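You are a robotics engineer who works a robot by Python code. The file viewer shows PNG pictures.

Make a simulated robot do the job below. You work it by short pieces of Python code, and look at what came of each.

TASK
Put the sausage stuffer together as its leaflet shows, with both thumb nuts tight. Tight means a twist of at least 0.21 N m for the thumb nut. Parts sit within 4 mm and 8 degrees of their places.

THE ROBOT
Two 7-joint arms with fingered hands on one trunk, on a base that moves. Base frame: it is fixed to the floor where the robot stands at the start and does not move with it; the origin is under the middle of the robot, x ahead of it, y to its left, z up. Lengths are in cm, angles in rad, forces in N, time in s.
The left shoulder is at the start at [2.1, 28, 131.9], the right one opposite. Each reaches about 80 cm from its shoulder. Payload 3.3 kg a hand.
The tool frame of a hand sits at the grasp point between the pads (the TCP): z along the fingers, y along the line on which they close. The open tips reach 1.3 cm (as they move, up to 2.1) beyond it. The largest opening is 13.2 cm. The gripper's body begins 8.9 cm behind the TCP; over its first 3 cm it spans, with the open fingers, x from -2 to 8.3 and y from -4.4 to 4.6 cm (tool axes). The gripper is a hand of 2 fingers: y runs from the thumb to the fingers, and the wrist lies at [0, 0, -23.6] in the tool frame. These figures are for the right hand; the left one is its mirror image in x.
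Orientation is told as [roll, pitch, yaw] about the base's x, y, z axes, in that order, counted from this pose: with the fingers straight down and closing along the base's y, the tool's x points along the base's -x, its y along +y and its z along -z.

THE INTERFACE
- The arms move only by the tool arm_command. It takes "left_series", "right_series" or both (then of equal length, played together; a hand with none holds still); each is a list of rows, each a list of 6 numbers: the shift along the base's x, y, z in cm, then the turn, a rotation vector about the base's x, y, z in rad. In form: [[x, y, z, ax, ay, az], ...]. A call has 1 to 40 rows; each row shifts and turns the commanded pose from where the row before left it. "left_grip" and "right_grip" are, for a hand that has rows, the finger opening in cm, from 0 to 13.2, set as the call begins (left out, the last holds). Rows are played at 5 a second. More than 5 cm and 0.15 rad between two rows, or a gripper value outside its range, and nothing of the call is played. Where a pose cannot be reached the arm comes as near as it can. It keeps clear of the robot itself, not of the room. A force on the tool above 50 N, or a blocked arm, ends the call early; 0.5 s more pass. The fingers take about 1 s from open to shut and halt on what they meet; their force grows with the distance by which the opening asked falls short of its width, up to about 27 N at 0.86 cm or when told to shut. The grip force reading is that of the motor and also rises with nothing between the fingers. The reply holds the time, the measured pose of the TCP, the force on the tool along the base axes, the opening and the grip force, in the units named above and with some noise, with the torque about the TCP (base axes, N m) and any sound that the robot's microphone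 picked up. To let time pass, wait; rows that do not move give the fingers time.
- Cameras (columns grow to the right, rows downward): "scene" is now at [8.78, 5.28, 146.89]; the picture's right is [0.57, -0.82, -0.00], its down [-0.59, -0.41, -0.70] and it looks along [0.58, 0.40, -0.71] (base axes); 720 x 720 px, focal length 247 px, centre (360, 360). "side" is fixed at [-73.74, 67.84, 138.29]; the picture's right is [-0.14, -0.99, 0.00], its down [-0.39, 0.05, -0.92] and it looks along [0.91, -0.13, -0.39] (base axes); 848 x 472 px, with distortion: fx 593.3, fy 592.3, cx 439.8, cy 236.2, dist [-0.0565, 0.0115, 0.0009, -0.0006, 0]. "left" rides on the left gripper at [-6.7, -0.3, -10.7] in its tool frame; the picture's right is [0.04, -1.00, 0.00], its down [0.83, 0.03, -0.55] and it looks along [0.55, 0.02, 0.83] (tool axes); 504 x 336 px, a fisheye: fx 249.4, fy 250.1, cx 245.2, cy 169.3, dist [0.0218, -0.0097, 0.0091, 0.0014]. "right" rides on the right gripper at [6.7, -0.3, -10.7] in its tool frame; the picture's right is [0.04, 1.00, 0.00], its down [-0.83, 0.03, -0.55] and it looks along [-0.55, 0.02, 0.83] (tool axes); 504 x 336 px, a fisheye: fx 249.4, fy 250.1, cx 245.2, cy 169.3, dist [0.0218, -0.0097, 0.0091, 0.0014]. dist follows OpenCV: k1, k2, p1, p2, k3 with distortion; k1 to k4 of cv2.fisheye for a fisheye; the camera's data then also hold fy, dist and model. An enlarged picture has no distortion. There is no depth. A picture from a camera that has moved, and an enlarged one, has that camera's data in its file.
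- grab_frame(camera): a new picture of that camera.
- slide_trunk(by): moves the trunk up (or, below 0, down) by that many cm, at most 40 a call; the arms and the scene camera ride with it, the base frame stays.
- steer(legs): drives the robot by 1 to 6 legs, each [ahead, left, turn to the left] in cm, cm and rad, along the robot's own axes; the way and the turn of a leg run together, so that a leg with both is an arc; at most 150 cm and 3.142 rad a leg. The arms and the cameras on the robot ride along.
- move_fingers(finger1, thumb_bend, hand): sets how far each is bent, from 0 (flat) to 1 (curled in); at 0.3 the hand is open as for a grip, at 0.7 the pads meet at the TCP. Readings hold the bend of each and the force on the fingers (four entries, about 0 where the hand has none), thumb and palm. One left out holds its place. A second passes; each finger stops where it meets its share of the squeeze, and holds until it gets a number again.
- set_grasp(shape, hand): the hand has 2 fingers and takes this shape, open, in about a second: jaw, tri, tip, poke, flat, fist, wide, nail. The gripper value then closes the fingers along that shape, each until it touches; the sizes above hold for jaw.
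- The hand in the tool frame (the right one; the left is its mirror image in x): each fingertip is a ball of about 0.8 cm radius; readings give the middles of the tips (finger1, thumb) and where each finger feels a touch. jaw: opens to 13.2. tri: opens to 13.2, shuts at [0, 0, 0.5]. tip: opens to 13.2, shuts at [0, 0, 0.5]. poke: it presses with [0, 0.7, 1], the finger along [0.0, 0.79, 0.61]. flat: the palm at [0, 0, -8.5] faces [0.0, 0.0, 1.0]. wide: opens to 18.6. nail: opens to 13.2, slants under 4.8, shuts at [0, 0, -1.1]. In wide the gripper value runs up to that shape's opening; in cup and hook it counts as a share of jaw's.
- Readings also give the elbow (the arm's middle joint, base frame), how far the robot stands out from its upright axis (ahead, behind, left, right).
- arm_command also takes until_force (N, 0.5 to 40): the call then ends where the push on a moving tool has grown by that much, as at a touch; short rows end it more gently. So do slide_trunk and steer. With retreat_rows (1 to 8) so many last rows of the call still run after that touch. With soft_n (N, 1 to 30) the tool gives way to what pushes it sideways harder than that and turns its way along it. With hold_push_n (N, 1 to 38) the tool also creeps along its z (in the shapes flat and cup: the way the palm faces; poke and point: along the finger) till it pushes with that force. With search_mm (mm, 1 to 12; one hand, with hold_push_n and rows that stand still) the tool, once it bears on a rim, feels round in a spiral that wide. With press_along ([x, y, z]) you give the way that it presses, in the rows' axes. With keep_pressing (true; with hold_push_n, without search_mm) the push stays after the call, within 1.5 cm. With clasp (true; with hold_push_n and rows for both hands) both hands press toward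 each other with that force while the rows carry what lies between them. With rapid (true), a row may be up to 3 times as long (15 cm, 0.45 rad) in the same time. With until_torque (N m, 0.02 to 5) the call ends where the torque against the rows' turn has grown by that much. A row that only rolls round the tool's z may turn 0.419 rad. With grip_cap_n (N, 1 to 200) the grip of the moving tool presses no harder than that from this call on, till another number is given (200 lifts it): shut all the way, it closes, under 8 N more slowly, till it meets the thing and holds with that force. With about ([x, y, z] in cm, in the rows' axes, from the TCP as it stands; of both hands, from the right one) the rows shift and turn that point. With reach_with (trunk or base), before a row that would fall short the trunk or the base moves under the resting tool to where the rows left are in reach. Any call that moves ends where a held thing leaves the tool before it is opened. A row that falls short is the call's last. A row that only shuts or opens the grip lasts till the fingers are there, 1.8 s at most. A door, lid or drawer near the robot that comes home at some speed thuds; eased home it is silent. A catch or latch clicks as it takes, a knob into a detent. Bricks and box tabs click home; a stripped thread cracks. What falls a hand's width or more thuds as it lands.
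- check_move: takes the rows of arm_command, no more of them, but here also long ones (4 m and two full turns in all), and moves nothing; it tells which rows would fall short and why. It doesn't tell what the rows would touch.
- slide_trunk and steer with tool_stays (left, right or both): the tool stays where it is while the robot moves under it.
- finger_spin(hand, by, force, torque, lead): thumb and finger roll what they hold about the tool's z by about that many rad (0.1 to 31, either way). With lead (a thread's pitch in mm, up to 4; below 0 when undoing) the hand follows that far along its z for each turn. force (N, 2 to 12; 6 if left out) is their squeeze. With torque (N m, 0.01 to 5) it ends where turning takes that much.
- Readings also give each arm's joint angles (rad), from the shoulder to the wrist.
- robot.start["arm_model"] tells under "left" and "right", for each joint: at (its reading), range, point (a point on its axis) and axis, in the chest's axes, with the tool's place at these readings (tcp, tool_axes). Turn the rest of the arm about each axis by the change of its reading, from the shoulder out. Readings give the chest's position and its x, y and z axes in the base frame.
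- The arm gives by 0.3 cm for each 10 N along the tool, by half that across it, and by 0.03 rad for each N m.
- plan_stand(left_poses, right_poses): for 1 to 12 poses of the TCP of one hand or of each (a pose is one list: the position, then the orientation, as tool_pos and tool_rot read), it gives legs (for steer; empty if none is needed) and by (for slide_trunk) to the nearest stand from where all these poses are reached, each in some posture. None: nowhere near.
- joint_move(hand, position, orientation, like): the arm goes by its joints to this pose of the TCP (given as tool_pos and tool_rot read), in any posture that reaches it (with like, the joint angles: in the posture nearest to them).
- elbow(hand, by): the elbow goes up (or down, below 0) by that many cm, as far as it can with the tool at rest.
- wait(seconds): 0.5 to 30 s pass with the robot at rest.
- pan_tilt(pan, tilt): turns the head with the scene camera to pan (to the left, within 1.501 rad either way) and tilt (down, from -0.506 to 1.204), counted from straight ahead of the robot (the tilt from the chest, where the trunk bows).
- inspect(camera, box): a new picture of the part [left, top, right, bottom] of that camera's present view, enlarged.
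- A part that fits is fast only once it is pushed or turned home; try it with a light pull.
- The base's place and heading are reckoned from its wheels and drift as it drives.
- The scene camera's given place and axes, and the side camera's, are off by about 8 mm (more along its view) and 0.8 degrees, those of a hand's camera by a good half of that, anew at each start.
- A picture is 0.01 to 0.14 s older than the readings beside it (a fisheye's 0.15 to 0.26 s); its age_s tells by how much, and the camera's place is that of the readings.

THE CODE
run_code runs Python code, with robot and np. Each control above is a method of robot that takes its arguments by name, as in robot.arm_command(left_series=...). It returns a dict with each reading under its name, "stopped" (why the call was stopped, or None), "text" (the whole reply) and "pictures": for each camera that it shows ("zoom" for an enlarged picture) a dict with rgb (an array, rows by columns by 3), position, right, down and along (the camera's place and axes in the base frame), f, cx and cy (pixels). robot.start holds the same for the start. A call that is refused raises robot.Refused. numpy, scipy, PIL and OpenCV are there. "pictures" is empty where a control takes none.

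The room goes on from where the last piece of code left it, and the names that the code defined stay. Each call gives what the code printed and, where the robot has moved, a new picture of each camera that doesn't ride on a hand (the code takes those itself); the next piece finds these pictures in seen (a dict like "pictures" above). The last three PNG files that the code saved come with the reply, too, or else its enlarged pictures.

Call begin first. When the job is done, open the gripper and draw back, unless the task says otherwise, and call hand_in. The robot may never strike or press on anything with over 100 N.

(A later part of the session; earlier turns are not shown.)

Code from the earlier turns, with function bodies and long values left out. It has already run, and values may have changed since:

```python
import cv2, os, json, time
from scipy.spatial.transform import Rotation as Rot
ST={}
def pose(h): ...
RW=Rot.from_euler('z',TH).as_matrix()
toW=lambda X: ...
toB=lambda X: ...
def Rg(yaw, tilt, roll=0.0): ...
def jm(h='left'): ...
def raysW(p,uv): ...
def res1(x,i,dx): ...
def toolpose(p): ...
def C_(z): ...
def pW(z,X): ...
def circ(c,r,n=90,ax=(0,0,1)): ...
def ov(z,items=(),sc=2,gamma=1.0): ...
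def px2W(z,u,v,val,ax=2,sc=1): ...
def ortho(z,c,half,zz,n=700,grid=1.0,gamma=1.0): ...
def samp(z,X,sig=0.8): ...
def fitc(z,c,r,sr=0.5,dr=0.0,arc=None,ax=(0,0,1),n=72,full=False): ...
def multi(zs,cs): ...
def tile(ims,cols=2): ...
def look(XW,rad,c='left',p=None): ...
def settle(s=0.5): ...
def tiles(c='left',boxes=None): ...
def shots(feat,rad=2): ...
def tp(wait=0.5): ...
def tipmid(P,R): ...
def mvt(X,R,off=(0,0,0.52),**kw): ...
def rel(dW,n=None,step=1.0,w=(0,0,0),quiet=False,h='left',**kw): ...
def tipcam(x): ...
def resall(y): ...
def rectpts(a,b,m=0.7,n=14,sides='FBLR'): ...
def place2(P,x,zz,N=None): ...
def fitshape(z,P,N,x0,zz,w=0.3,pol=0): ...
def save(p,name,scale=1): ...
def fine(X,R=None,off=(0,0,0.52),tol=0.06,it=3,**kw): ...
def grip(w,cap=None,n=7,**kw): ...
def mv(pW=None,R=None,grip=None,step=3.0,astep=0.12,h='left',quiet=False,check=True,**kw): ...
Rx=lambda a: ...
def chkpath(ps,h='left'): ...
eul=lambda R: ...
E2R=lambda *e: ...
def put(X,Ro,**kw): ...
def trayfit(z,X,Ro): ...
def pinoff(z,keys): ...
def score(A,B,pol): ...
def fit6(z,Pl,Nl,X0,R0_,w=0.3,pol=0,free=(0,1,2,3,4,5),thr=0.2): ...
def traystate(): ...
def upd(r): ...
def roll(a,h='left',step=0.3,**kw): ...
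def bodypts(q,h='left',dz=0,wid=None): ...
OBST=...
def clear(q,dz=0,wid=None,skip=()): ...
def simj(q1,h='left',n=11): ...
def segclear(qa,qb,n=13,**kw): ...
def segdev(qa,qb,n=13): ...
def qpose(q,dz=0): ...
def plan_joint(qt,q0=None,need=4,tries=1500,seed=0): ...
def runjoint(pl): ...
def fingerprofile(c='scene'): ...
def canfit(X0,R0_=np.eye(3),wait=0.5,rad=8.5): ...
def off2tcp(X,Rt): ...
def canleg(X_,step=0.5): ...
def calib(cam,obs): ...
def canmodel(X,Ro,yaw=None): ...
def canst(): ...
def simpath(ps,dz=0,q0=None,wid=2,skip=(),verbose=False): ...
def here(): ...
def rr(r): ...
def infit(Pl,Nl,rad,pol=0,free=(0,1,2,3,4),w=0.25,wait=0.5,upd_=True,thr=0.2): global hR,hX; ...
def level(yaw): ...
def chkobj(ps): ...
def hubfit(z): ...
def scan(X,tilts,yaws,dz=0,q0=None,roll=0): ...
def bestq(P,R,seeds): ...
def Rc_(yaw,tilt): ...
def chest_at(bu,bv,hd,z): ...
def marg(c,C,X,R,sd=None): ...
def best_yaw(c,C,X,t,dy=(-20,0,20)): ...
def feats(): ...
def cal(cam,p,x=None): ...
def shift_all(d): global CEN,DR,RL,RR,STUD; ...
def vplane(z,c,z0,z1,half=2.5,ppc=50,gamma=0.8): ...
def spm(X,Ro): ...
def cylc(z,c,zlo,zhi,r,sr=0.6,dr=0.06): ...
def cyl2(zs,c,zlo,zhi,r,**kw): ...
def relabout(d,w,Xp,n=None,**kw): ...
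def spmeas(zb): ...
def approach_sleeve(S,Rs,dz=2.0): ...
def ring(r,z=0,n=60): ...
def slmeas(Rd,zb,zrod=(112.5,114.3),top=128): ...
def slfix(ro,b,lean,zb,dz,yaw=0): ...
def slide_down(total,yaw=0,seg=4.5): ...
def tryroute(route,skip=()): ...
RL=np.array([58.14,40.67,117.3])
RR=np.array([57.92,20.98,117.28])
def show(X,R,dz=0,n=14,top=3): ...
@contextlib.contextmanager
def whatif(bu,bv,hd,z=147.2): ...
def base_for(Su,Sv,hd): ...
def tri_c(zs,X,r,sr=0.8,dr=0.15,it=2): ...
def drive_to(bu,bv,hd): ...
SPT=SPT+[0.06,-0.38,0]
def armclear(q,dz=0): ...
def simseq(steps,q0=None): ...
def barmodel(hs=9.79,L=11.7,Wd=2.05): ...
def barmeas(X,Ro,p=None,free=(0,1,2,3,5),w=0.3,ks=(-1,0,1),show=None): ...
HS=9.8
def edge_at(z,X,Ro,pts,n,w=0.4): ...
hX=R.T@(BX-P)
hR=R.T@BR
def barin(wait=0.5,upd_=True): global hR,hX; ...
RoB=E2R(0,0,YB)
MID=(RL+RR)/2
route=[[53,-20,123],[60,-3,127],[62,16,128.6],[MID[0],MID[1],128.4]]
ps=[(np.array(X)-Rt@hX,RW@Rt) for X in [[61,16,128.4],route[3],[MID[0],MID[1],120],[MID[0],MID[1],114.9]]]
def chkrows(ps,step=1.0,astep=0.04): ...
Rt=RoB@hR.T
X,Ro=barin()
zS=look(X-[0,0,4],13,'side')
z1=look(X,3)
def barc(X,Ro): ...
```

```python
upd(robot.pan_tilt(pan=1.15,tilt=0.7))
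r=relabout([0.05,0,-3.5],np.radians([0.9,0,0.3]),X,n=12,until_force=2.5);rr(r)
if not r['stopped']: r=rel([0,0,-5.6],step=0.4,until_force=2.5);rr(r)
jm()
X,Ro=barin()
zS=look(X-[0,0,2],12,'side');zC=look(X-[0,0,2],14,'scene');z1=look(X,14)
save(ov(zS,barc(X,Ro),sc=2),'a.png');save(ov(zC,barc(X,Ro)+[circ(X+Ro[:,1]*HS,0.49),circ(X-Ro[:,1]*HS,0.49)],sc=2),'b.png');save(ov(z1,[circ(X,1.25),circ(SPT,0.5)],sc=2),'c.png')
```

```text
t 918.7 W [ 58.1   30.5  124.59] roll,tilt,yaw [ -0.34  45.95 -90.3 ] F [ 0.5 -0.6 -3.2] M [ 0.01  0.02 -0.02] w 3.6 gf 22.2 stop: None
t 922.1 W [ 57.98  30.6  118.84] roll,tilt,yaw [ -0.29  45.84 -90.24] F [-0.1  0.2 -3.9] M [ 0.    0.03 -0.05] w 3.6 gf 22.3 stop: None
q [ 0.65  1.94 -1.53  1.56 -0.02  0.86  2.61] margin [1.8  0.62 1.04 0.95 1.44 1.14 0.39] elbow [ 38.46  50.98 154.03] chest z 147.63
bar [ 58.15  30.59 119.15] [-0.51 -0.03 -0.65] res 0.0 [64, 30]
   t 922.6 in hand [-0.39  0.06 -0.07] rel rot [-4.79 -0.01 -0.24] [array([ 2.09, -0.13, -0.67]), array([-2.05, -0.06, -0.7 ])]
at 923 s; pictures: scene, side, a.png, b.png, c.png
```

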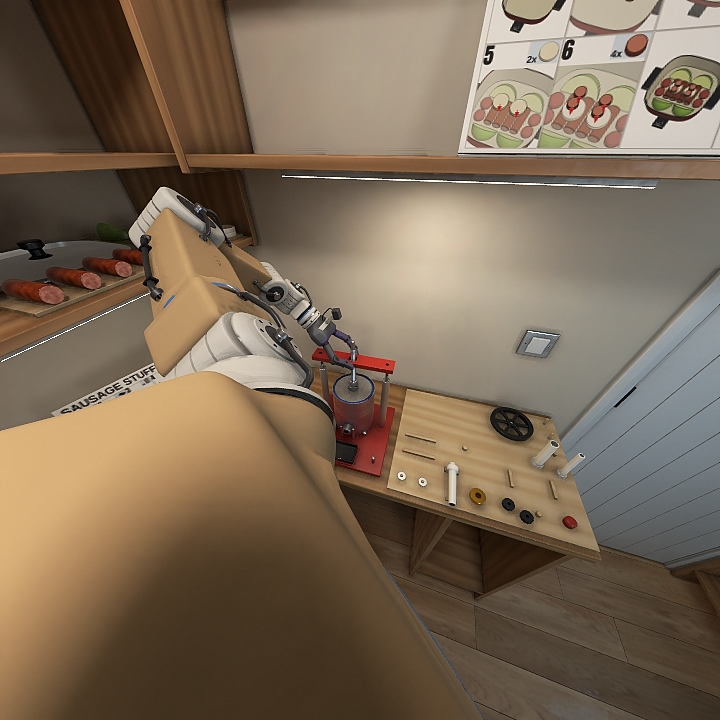

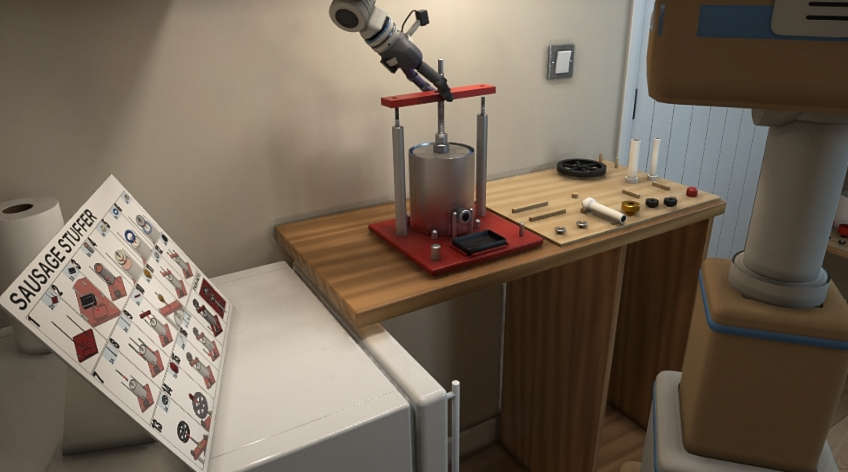

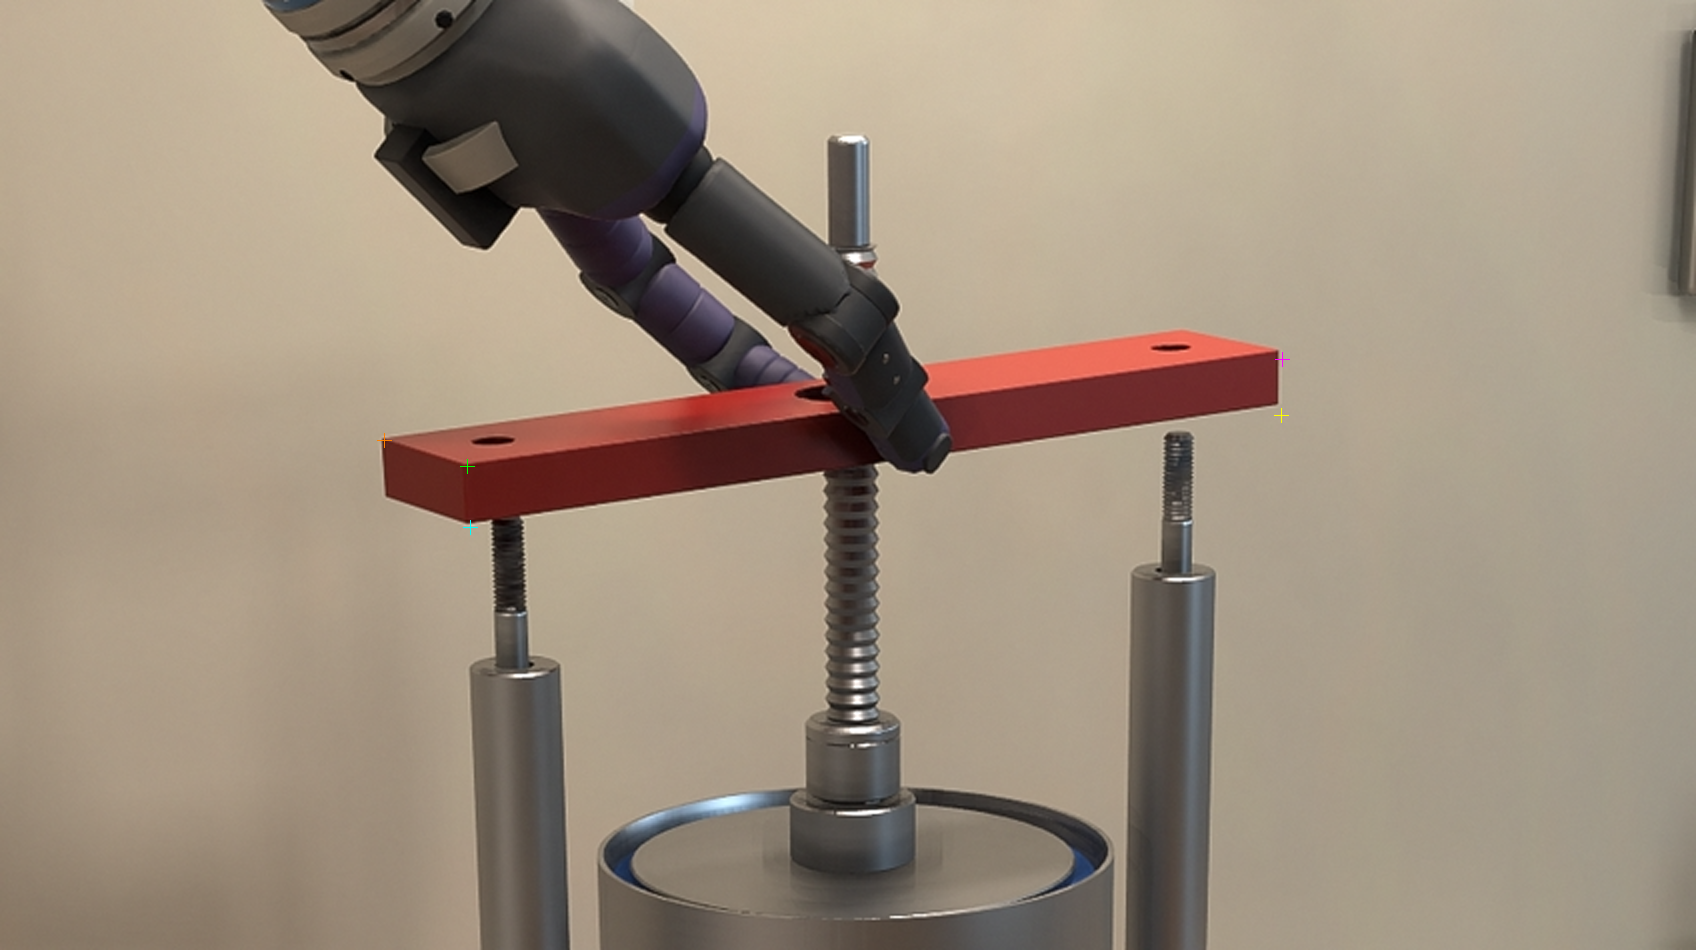

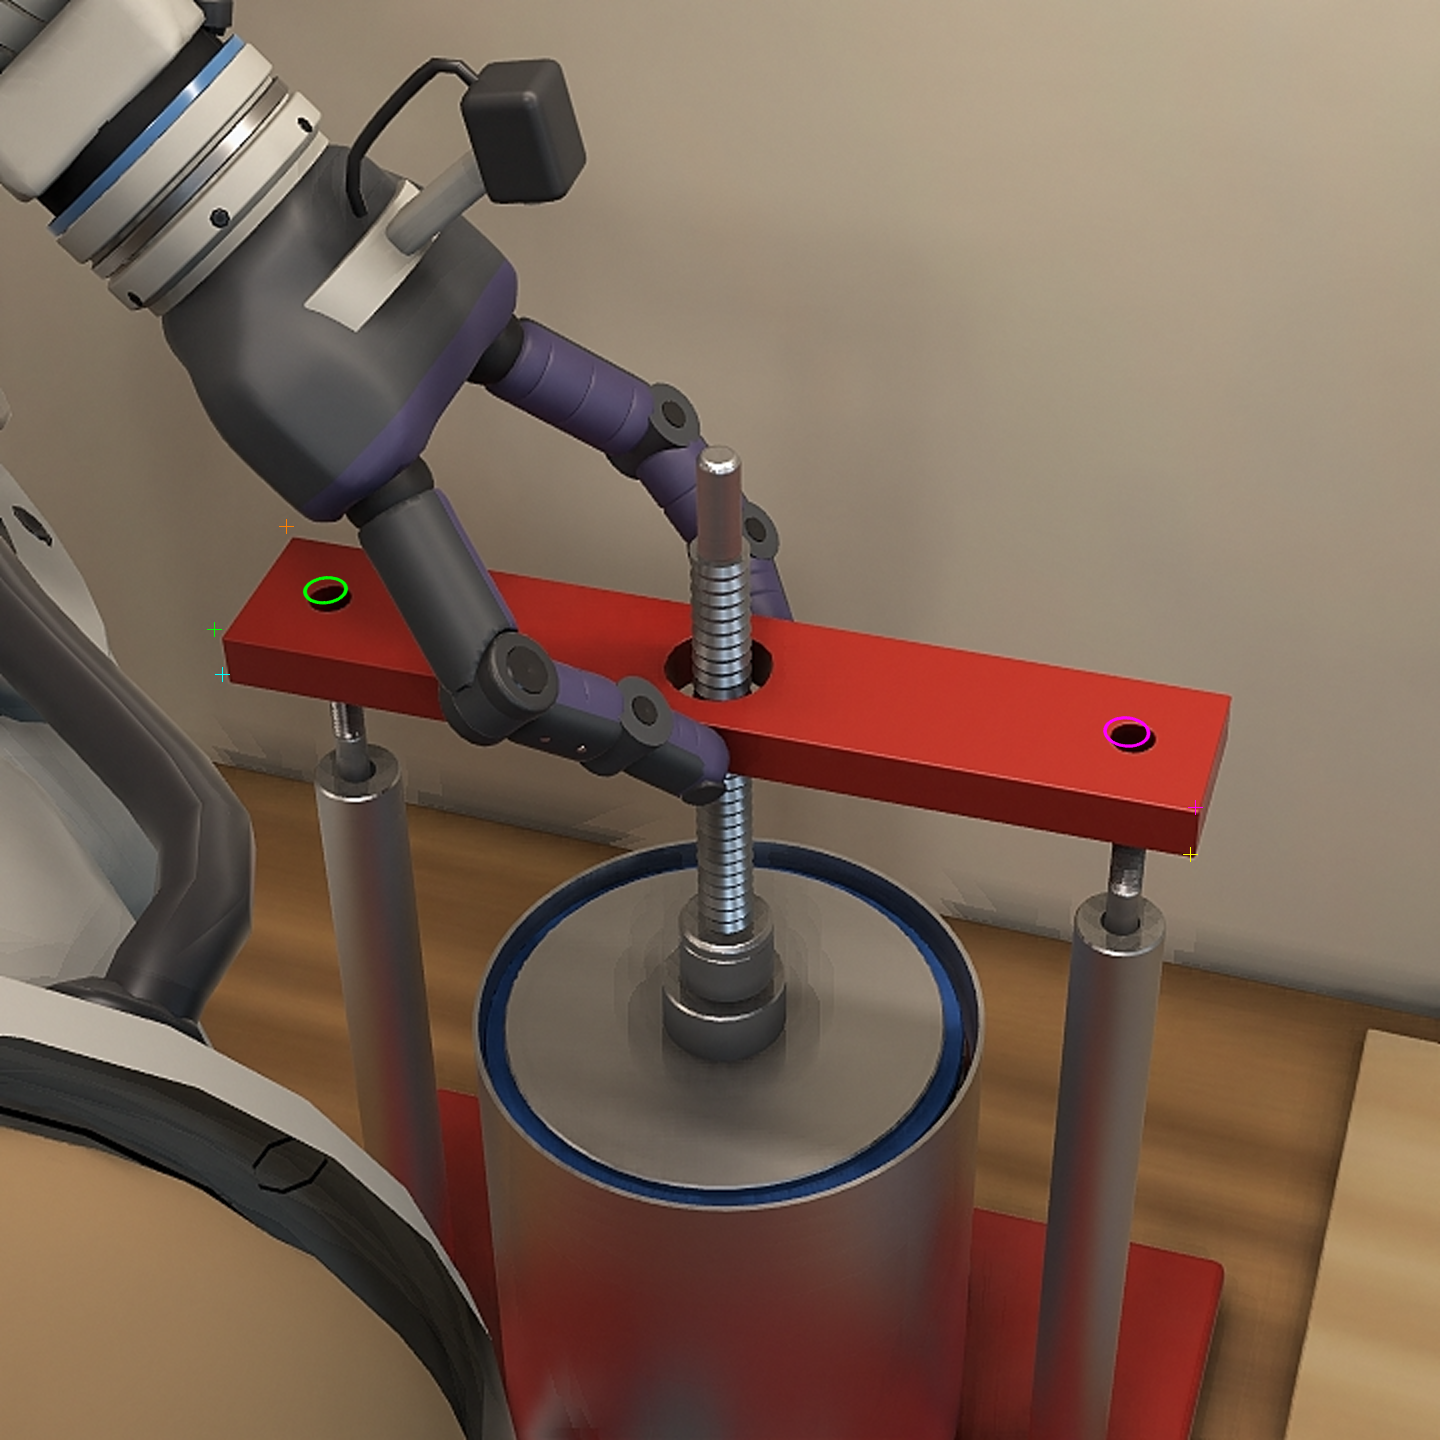

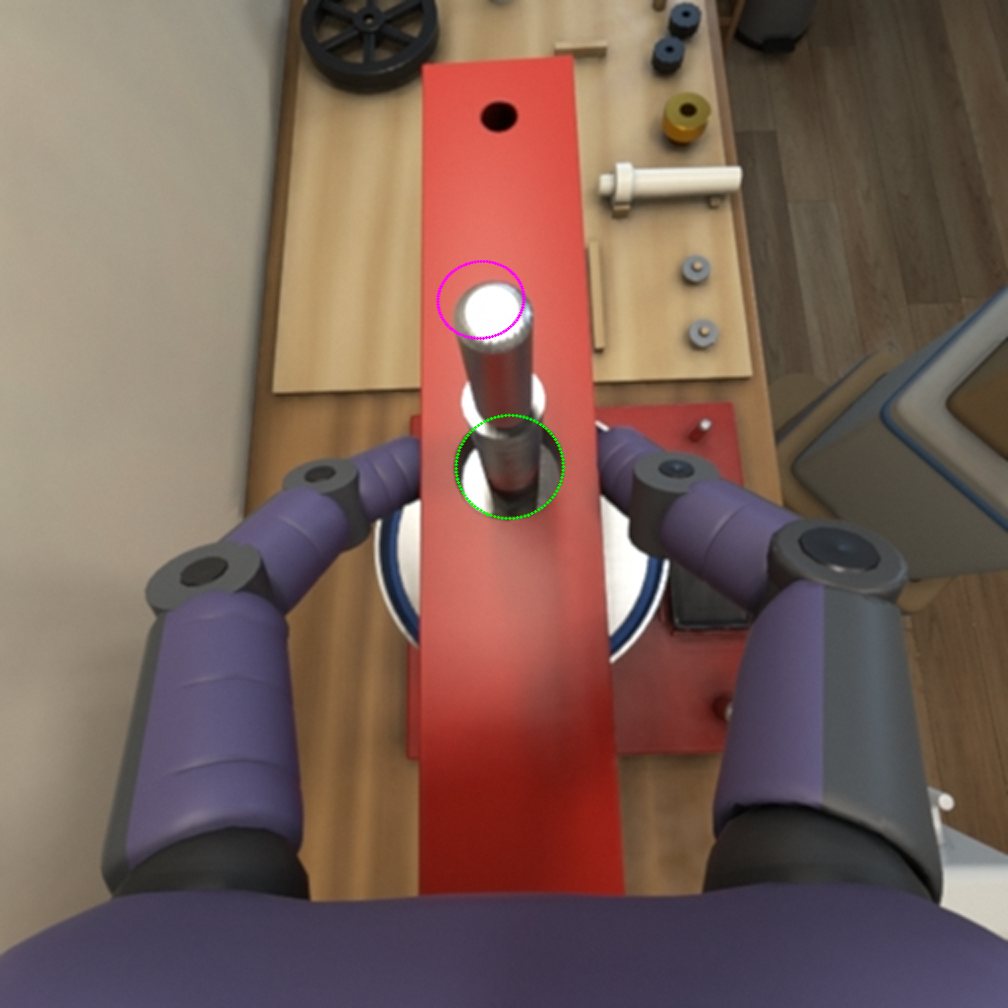

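```python
def lat(z,c,X):
    "lateral offset of the ray through X from the vertical through c, along view-right"
    o=toW(C_(z)['position']);d=np.array(c[:2])-o[:2];L=np.linalg.norm(d);d/=L;e=np.array([d[1],-d[0]])
    v=np.array(X[:2])-o[:2];return (v@e)/(v@d)*L,e
def darkblob(z,X,rad=0.9,th=0.5):
    uv=pW(z,X)[0];pix=np.linalg.norm(toB(X)-z['position'])/z['f'];n=int(rad/pix)
    u0,v0=int(uv[0]),int(uv[1]);im=z['rgb'][v0-n:v0+n+1,u0-n:u0+n+1].astype(np.float32)
    im=cv2.resize(im,None,fx=4,fy=4,interpolation=cv2.INTER_CUBIC);Rr=im[...,0];red=(Rr>1.8*im[...,1])&(Rr>60)
    ref=np.percentile(Rr[red],70);m=((Rr<th*ref)&(im[...,1]<45)).astype(np.uint8)
    nl,lab,st,cen=cv2.connectedComponentsWithStats(m);best=None
    for i in range(1,nl):
        if st[i,0]>0 and st[i,1]>0 and st[i,0]+st[i,2]<m.shape[1] and st[i,1]+st[i,3]<m.shape[0] and st[i,4]>60 and (best is None or st[i,4]>st[best,4]): best=i
    s=st[best];return np.array([u0-n+(s[0]+s[2]/2)/4-0.5,v0-n+(s[1]+s[3]/2)/4-0.5]),s[2]/4*pix
def holeoff(X,Ro):
    out=[];ims=[]
    for k,Rd in ((1,RL),(-1,RR)):
        H=X+Ro[:,1]*HS*k;A=[];b=[]
        for cam in ('side','scene'):
            z=look(H-[0,0,2],3,cam);uv,wd=darkblob(z,H);Xh=px2W(z,uv[0],uv[1],H[0],ax=0)
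            lo,e=lat(z,Rd,Xh);ro,_,rr_=cylc(z,Rd,114.3,114.9,0.4,sr=0.4,dr=0.03)
            A.append(e);b.append(lo-ro);ims.append(vplane(z,Rd,112.5,121,half=2.5,ppc=80))
            print('   ',k,cam,'hole %.2f (w %.2f) rod %.2f (r %.2f)'%(lo,wd,ro,rr_),'z %.2f'%Xh[2])
        out.append(np.linalg.solve(A,b))
    print('hole-rod L',out[0],'R',out[1]);save(np.concatenate(ims,1),'a.png');return out
ho=holeoff(X,Ro)
```

```text
1 side hole -0.24 (w 1.01) rod 0.01 (r 0.40) z 119.14
    1 scene hole 0.04 (w 1.02) rod 0.10 (r 0.37) z 118.82
    -1 side hole -0.23 (w 0.98) rod 0.01 (r 0.39) z 119.47
    -1 scene hole -0.02 (w 1.03) rod 0.11 (r 0.39) z 119.07
hole-rod L [0.2  0.17] R [0.18 0.16]
at 923 s; pictures: a.png
```

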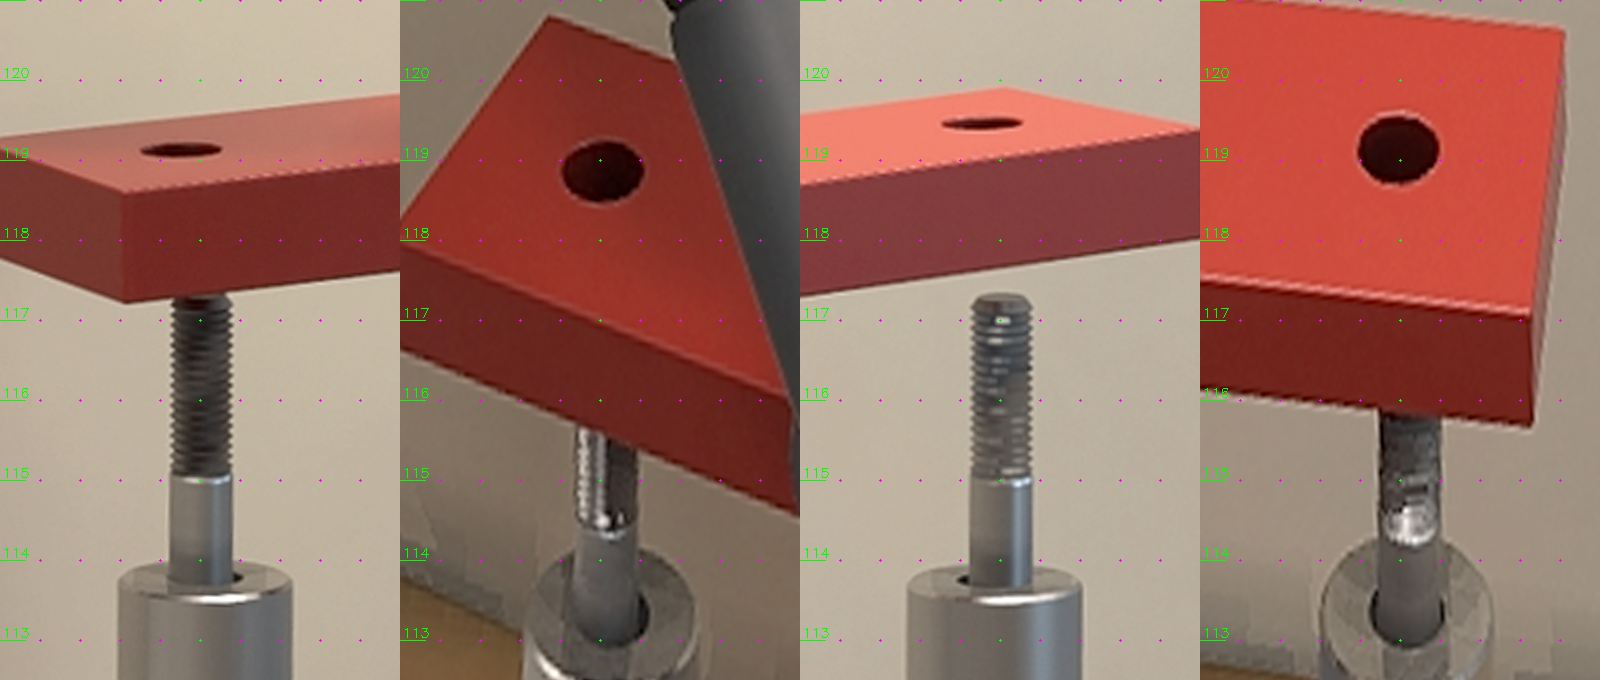

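```python
d=-(ho[0]+ho[1])/2
relabout(np.r_[d,-0.1],np.radians([0.9,0,0]),X,n=3,until_force=2.5)
X,Ro=barin();ho=holeoff(X,Ro)
if np.linalg.norm(ho[0]+ho[1])/2>0.08:
    d=-(ho[0]+ho[1])/2;rel(np.r_[d,-0.05],n=2,until_force=2.5);X,Ro=barin();ho=holeoff(X,Ro)
```

```text
t 923.7 W [ 57.87  30.5  118.97] roll,tilt,yaw [ -0.11  44.69 -90.41] F [ 0.9  0.  -2.8] M [ 0.02 -0.02  0.01] w 3.6 gf 22.0 stop: None
bar [ 57.96  30.36 119.21] [ 0.75 -0.06 -0.65] res 0.0 [64, 28]
   t 924.2 in hand [-0.4   0.06 -0.07] rel rot [-4.64 -0.01 -0.28] [array([ 2.08, -0.16, -0.68]), array([-2.05, -0.05, -0.63])]
    1 side hole -0.02 (w 1.00) rod 0.01 (r 0.40) z 119.25
    1 scene hole 0.09 (w 1.02) rod 0.10 (r 0.37) z 118.98
    -1 side hole 0.01 (w 0.98) rod 0.02 (r 0.40) z 119.28
    -1 scene hole 0.09 (w 1.03) rod 0.12 (r 0.39) z 118.88
hole-rod L [0.03 0.02] R [-0.02  0.03]
at 924 s; pictures: scene, side, a.png
```

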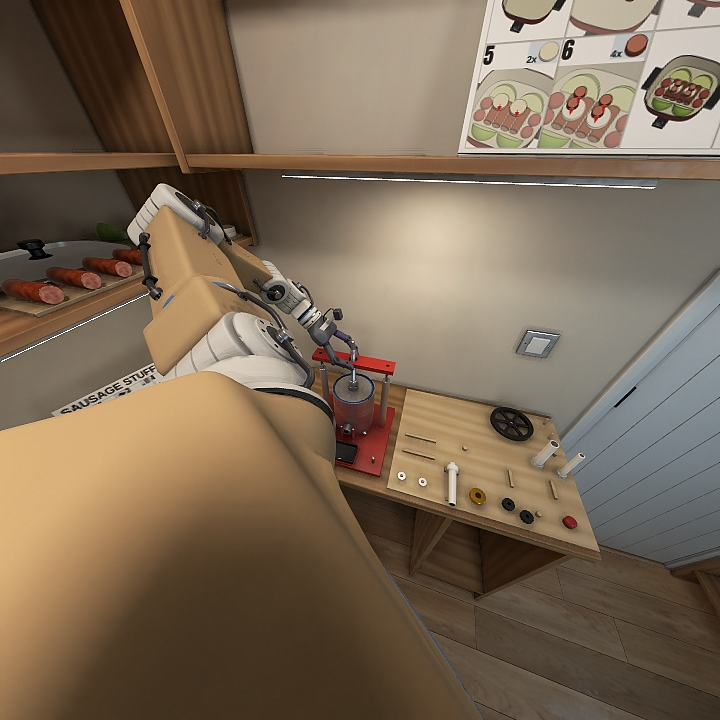

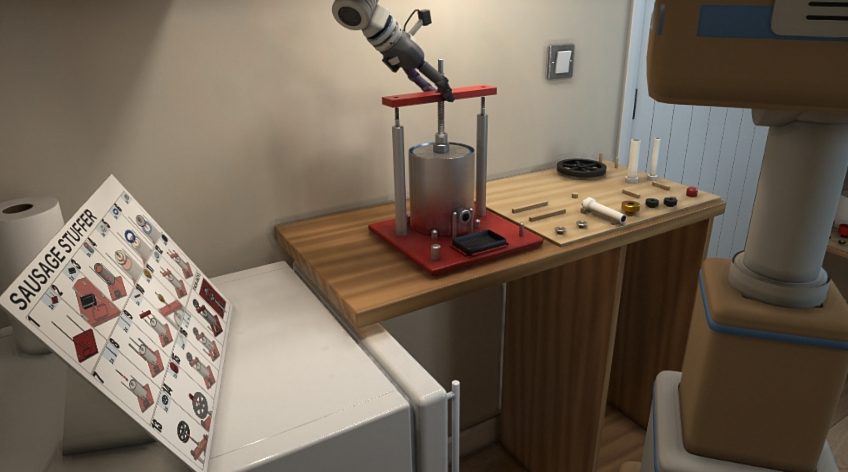

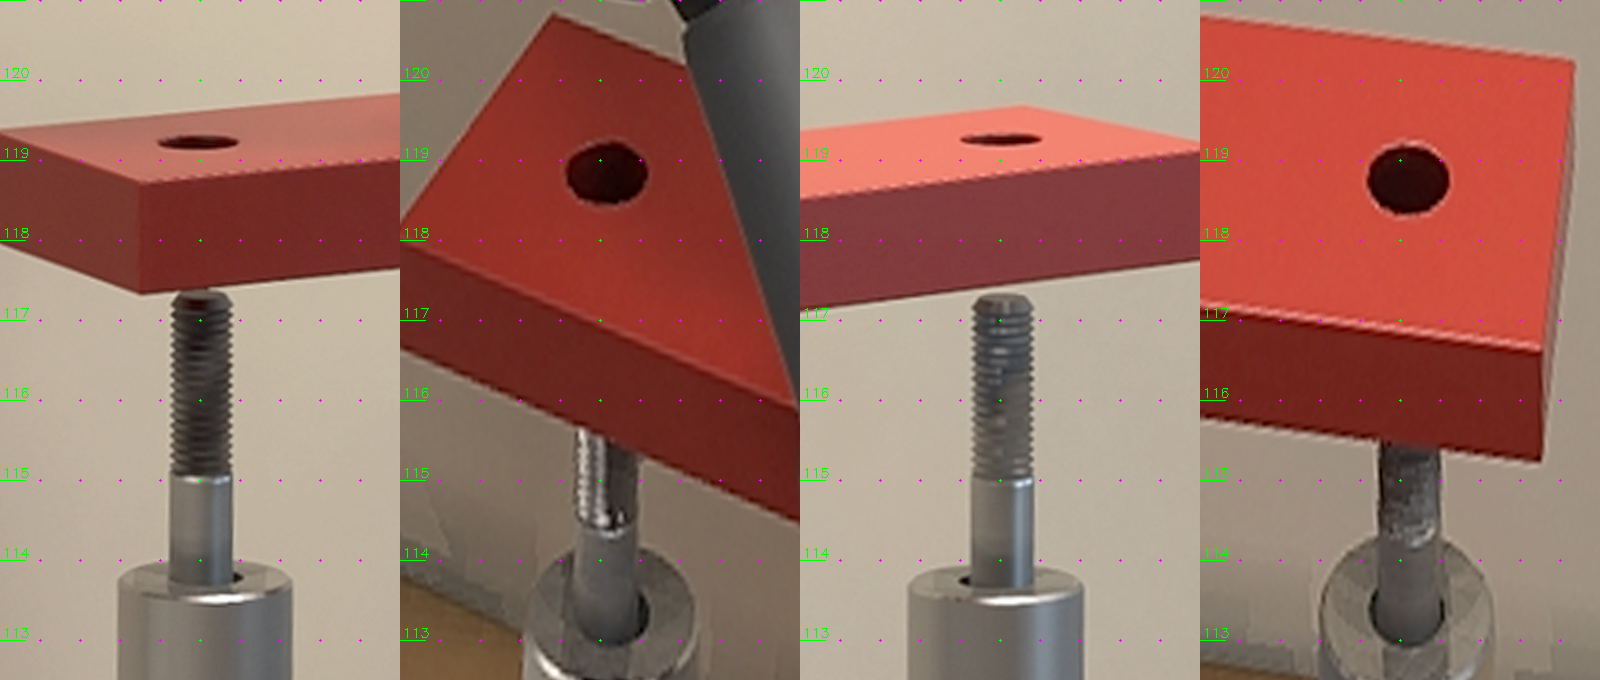

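```python
r=rel([0,0,-1.2],step=0.12,until_force=2.5);rr(r)
X,Ro=barin();print(toW(ST['left_mean force']))
zS=look(X-[0,0,2],12,'side');save(ov(zS,[],sc=2),'a.png')
```

```text
t 926.5 W [ 57.85  30.63 117.59] roll,tilt,yaw [ -0.11  44.69 -90.41] F [ 0.1  0.1 -3.3] M [ 0.03 -0.01 -0.04] w 3.6 gf 21.5 stop: None
bar [ 57.89  30.44 117.93] [ 0.59 -0.11 -0.68] res 0.0 [60, 30]
   t 927.0 in hand [-0.39  0.07 -0.07] rel rot [-4.85 -0.02 -0.31] [array([ 2.1 , -0.12, -0.69]), array([-2.07, -0.09, -0.69])]
[ 0.41  0.51 -3.54]
at 927 s; pictures: scene, side, a.png
```

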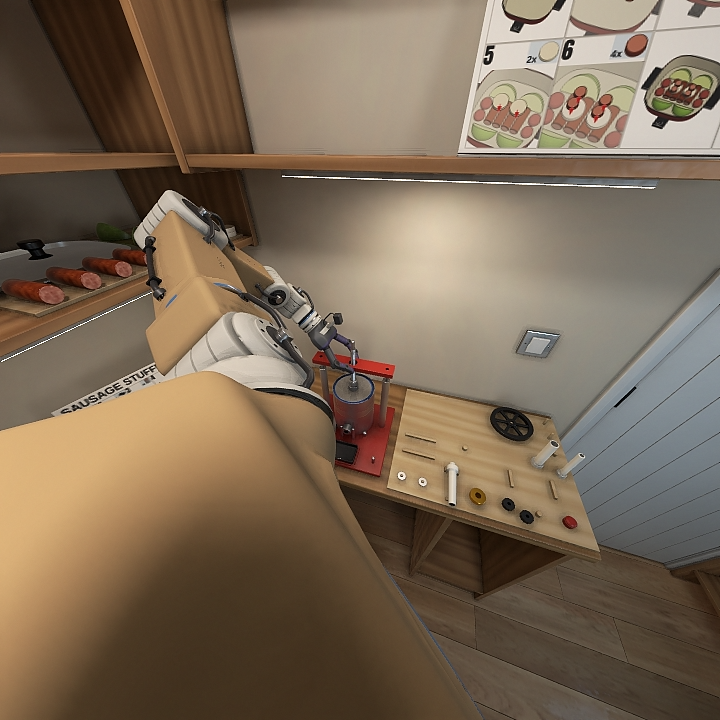

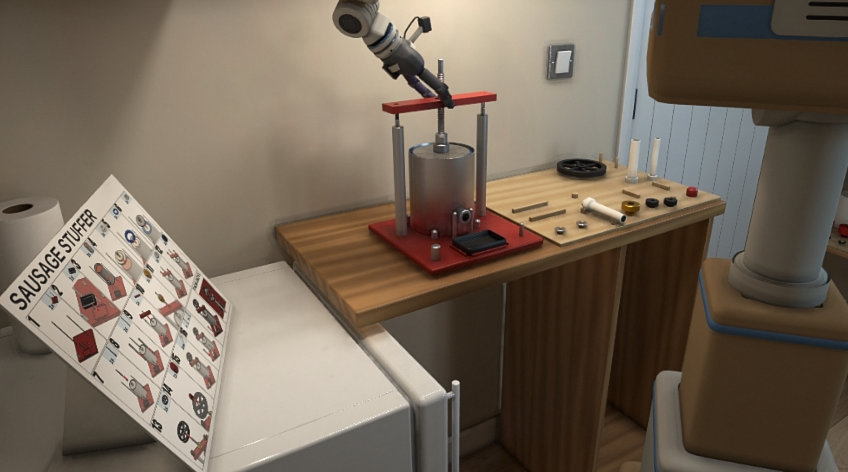

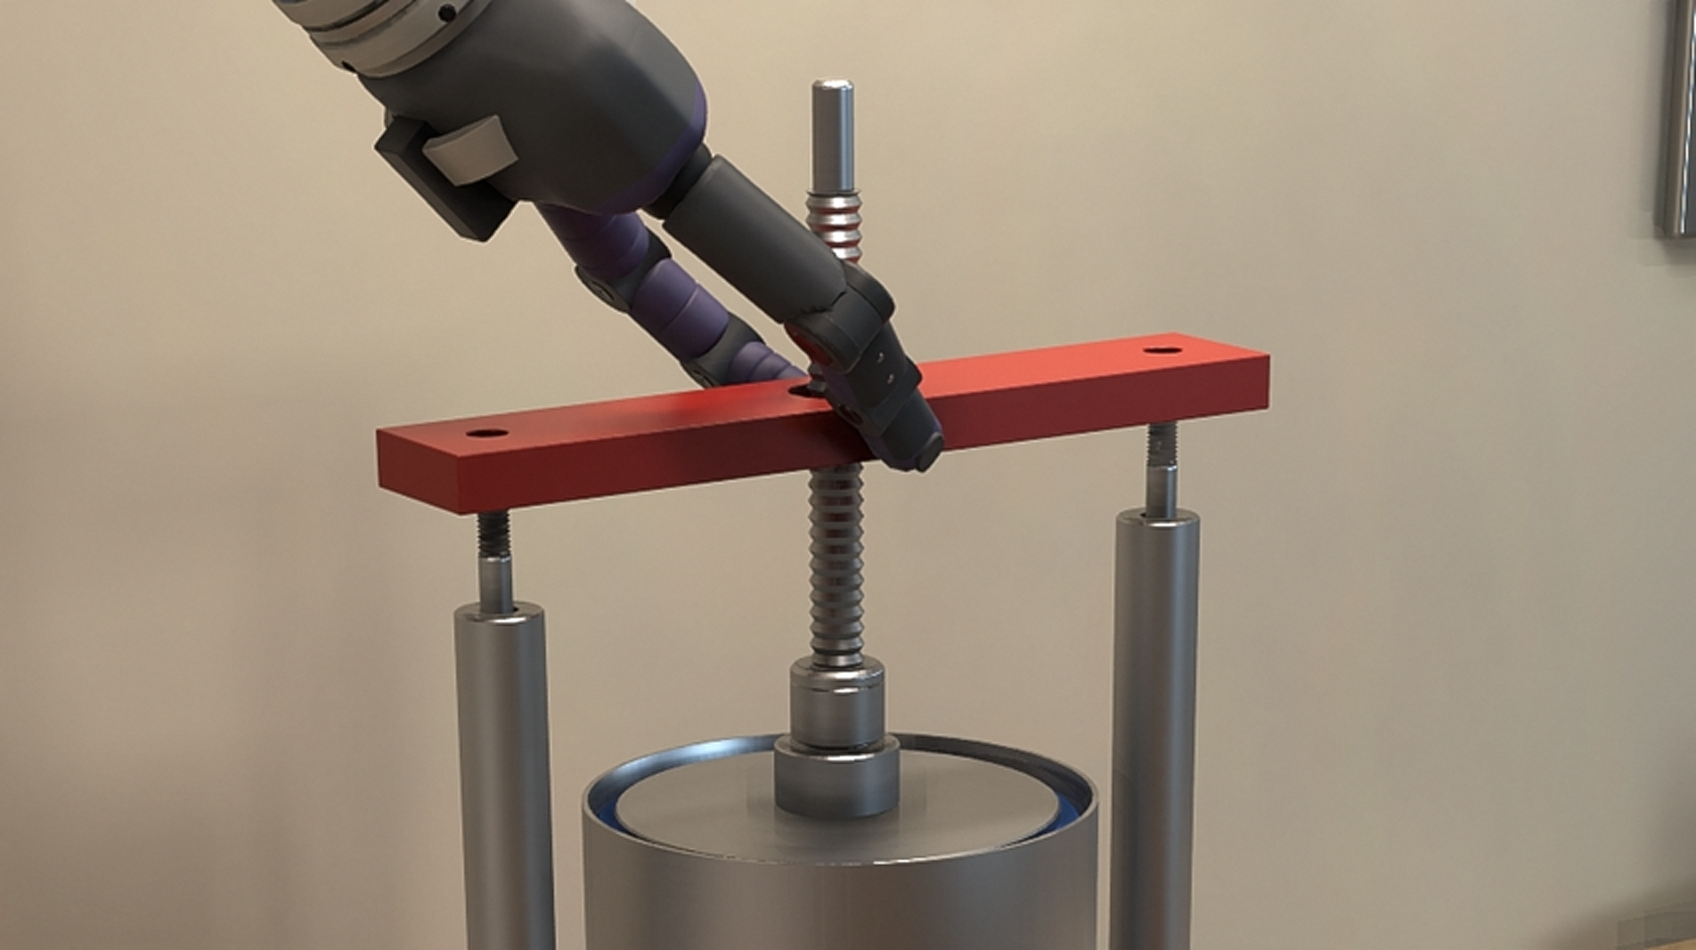

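```python
r=rel([0,-0.03,-2.2],step=0.2,until_force=3.0);rr(r)
if not r['stopped']: r=rel([0,0,-1.3],step=0.1,until_force=4.0);rr(r)
settle(0.6);print(toW(ST['left_mean force']),here()[0])
zS=look([58.1,30.5,118],12,'side');zC=look([58.1,30.5,120],14,'scene');save(ov(zS,[],sc=2),'a.png');save(ov(zC,[],sc=1.4),'b.png')
```

```text
t 929.9 W [ 57.95  30.35 115.55] roll,tilt,yaw [ -0.11  44.69 -90.41] F [ 0.6 -1.3 -3.8] M [ 0.02  0.02 -0.02] w 3.6 gf 22.0 stop: None
t 932.5 W [ 57.79  30.45 114.85] roll,tilt,yaw [ -0.11  44.69 -90.41] F [-0.4  0.3 -1.5] M [ 0.    0.01 -0.06] w 3.6 gf 21.8 stop: stopped in row 11 (left hand): the force on the tool changed by as much as was asked; the commanded pose now lies on the row's line, as far along as the tool got
[-0.47  0.44 -1.26] [ 57.81  30.43 114.85]
at 933 s; pictures: scene, side, a.png, b.png
```

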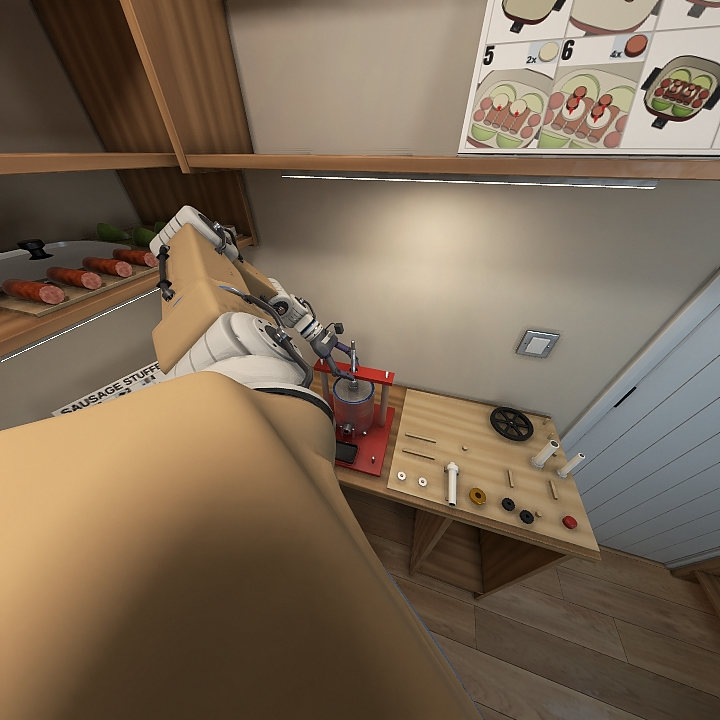

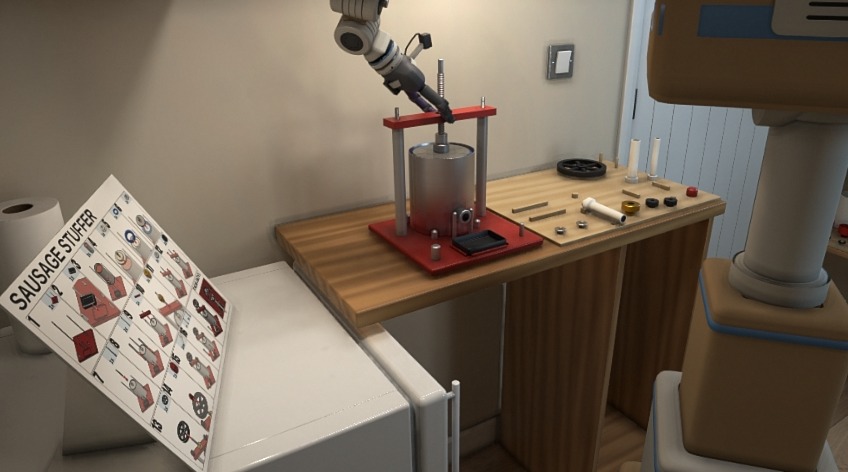

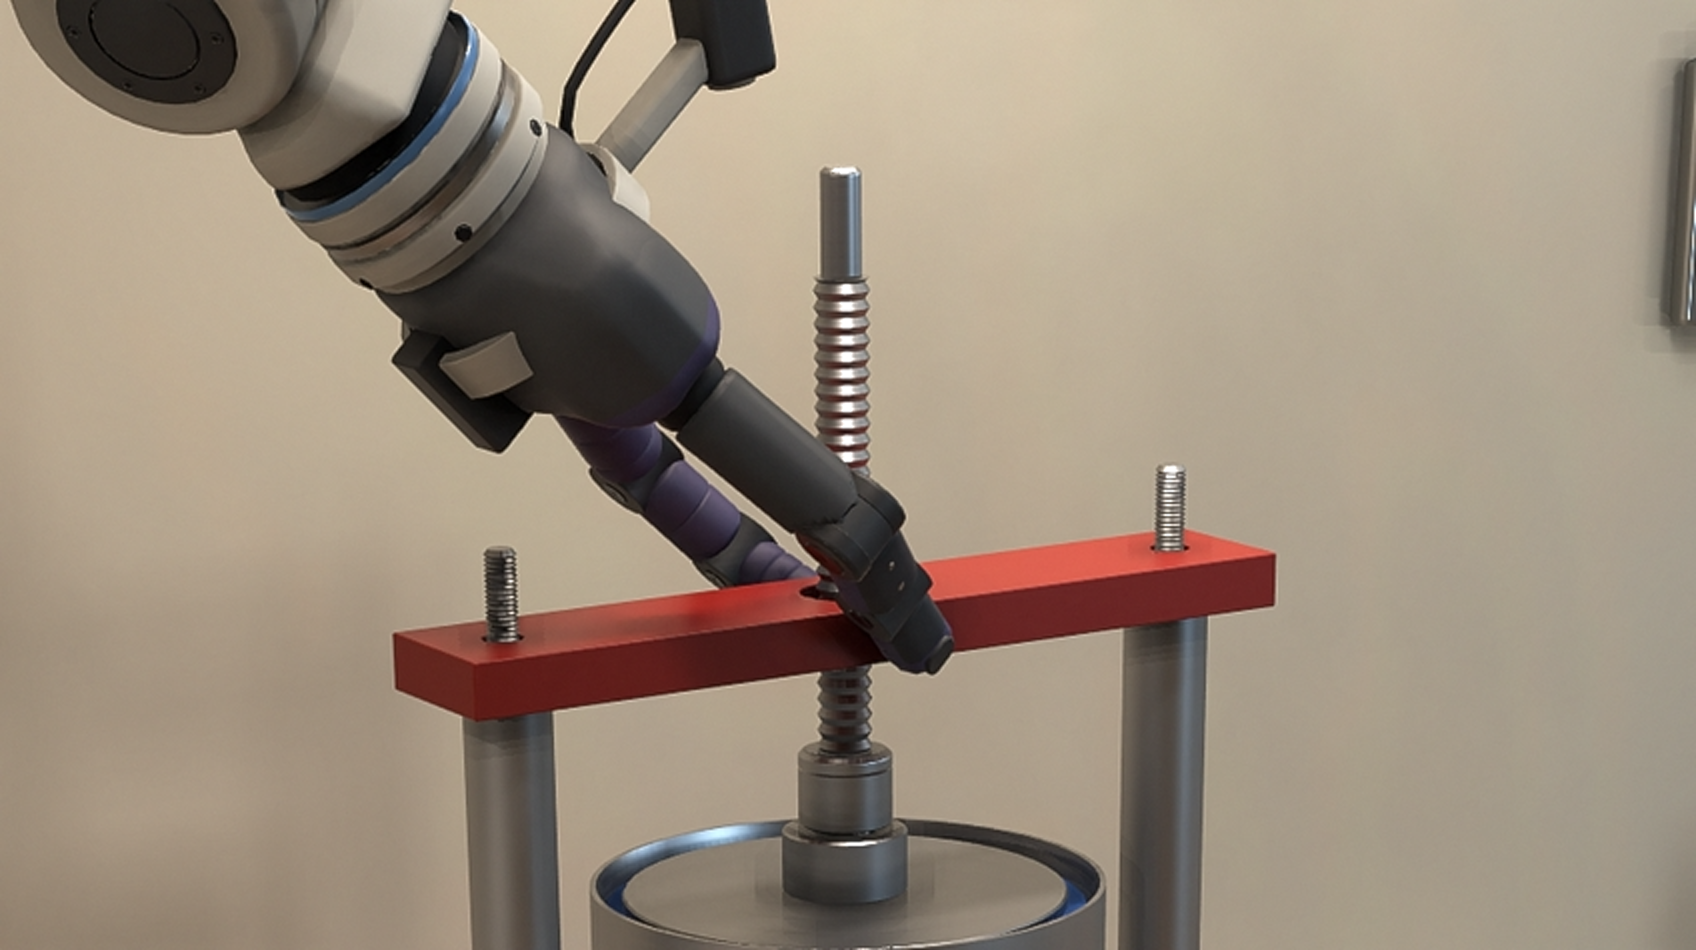

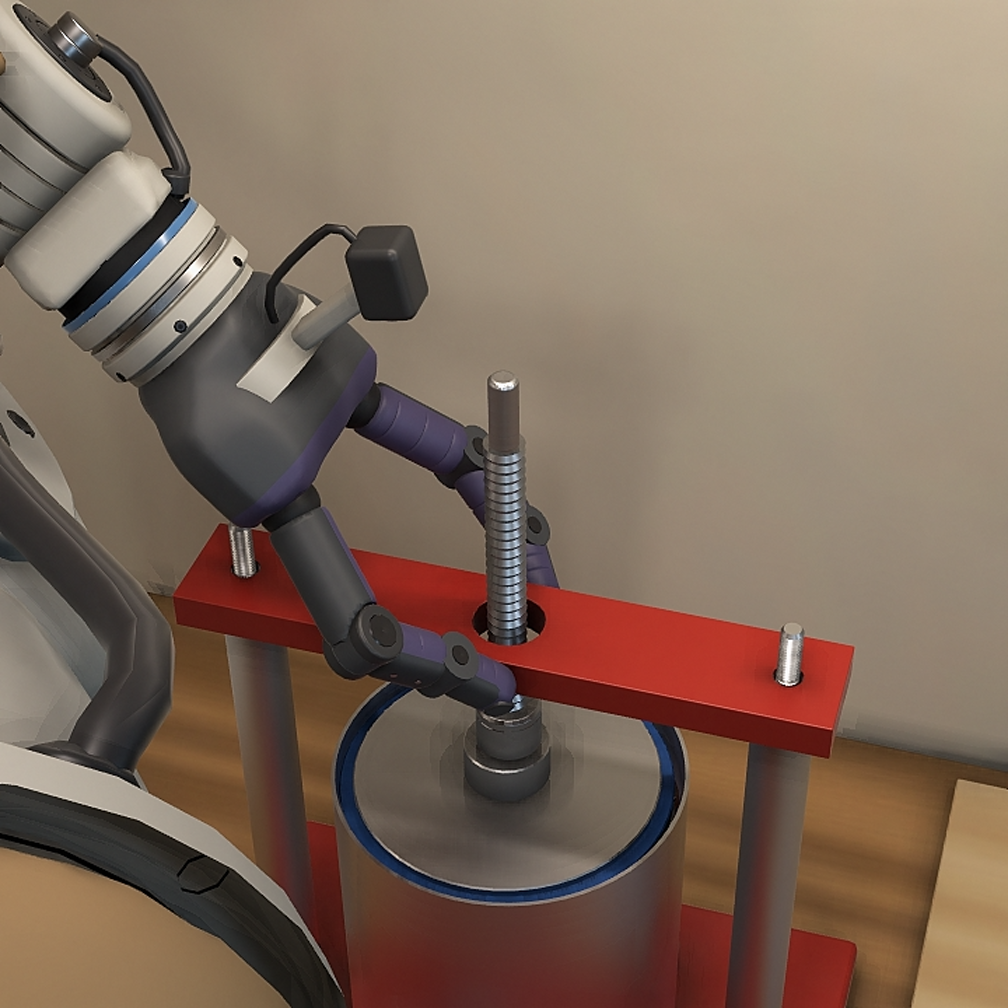

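```python
grip(6.2)
r=rel([0,0.3,3],step=0.6,until_force=3)
r=rel([0,1.0,11.5],step=1.5);jm()
zS=look([58.1,30.5,116],12,'side')
for i,u in enumerate(np.linspace(20.7,40.3,6)): OBST['bar%d'%i]=((58.1,u),2.6,115.1)
Rb=Rg(-90,45)
steps=[([63,18,129],Rb,0),([60,2,120],Rb,0),([46,-6,108],Rb,0),([42.5,-8,99],Rb,0),([42.5,-8.7,93],Rb,0)]
simseq(steps);chkpath([(a,b) for a,b,c in steps])
```

```text
t 935.5 W [ 57.78  30.41 114.8 ] roll,tilt,yaw [ -0.11  44.69 -90.41] F [ 0.1 -0.2 -0.7] M [0.01 0.03 0.03] w 6.18 gf 0.1 stop: None
  fingers [0.1, 0.0, 0.0, 0.0, 0.0, 0.0] [[0.03, 3.94, 0.46], [-0.04, -3.86, 0.49]]
t 937.2 W [ 57.88  30.89 117.91] roll,tilt,yaw [ -0.11  44.69 -90.41] F [-0.1  0.5  0.5] M [-0.05  0.    0.02] w 6.2 gf 0.1 stop: None
t 939.2 W [ 58.09  31.58 129.25] roll,tilt,yaw [ -0.23  44.58 -90.36] F [0.5 0.2 0.1] M [ 0.02  0.   -0.01] w 6.2 gf 0.0 stop: None
q [ 0.6   2.17 -1.27  1.64 -0.19  1.    2.67] margin [1.75 0.4  1.29 0.87 1.27 1.   0.33] elbow [ 34.95  51.71 160.07] chest z 147.67
[63, 18, 129] 0 [ 0.63  1.68 -0.61  1.47 -1.    0.65  2.5 ] m 0.45 (10.5, 'spindle') elbow [ 42.66  47.51 150.49]
[60, 2, 120] 0 [ 0.8   1.22 -0.73  1.51 -0.98  0.16  2.6 ] m 0.40 (9.4, 'spindle') elbow [ 46.67  38.94 141.06]
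[46, -6, 108] 0 [ 0.3   0.76 -0.41  1.73 -0.88 -0.4   2.47] m 0.37 (7.3, 'spindle') elbow [ 40.39  34.97 127.72]
[42.5, -8, 99] 0 [ 0.23  0.58 -0.52  1.49 -0.61 -0.38  2.16] m 0.59 (7.0, 'bar0') elbow [ 36.33  32.7  123.84]
[42.5, -8.7, 93] 0 [ 0.27  0.47 -0.59  1.17 -0.49 -0.22  1.99] m 0.87 (4.6, 'counter') elbow [ 34.92  29.69 122.72]
every row is in reach
at 939 s; pictures: scene, side, 1914_zoom.png
```

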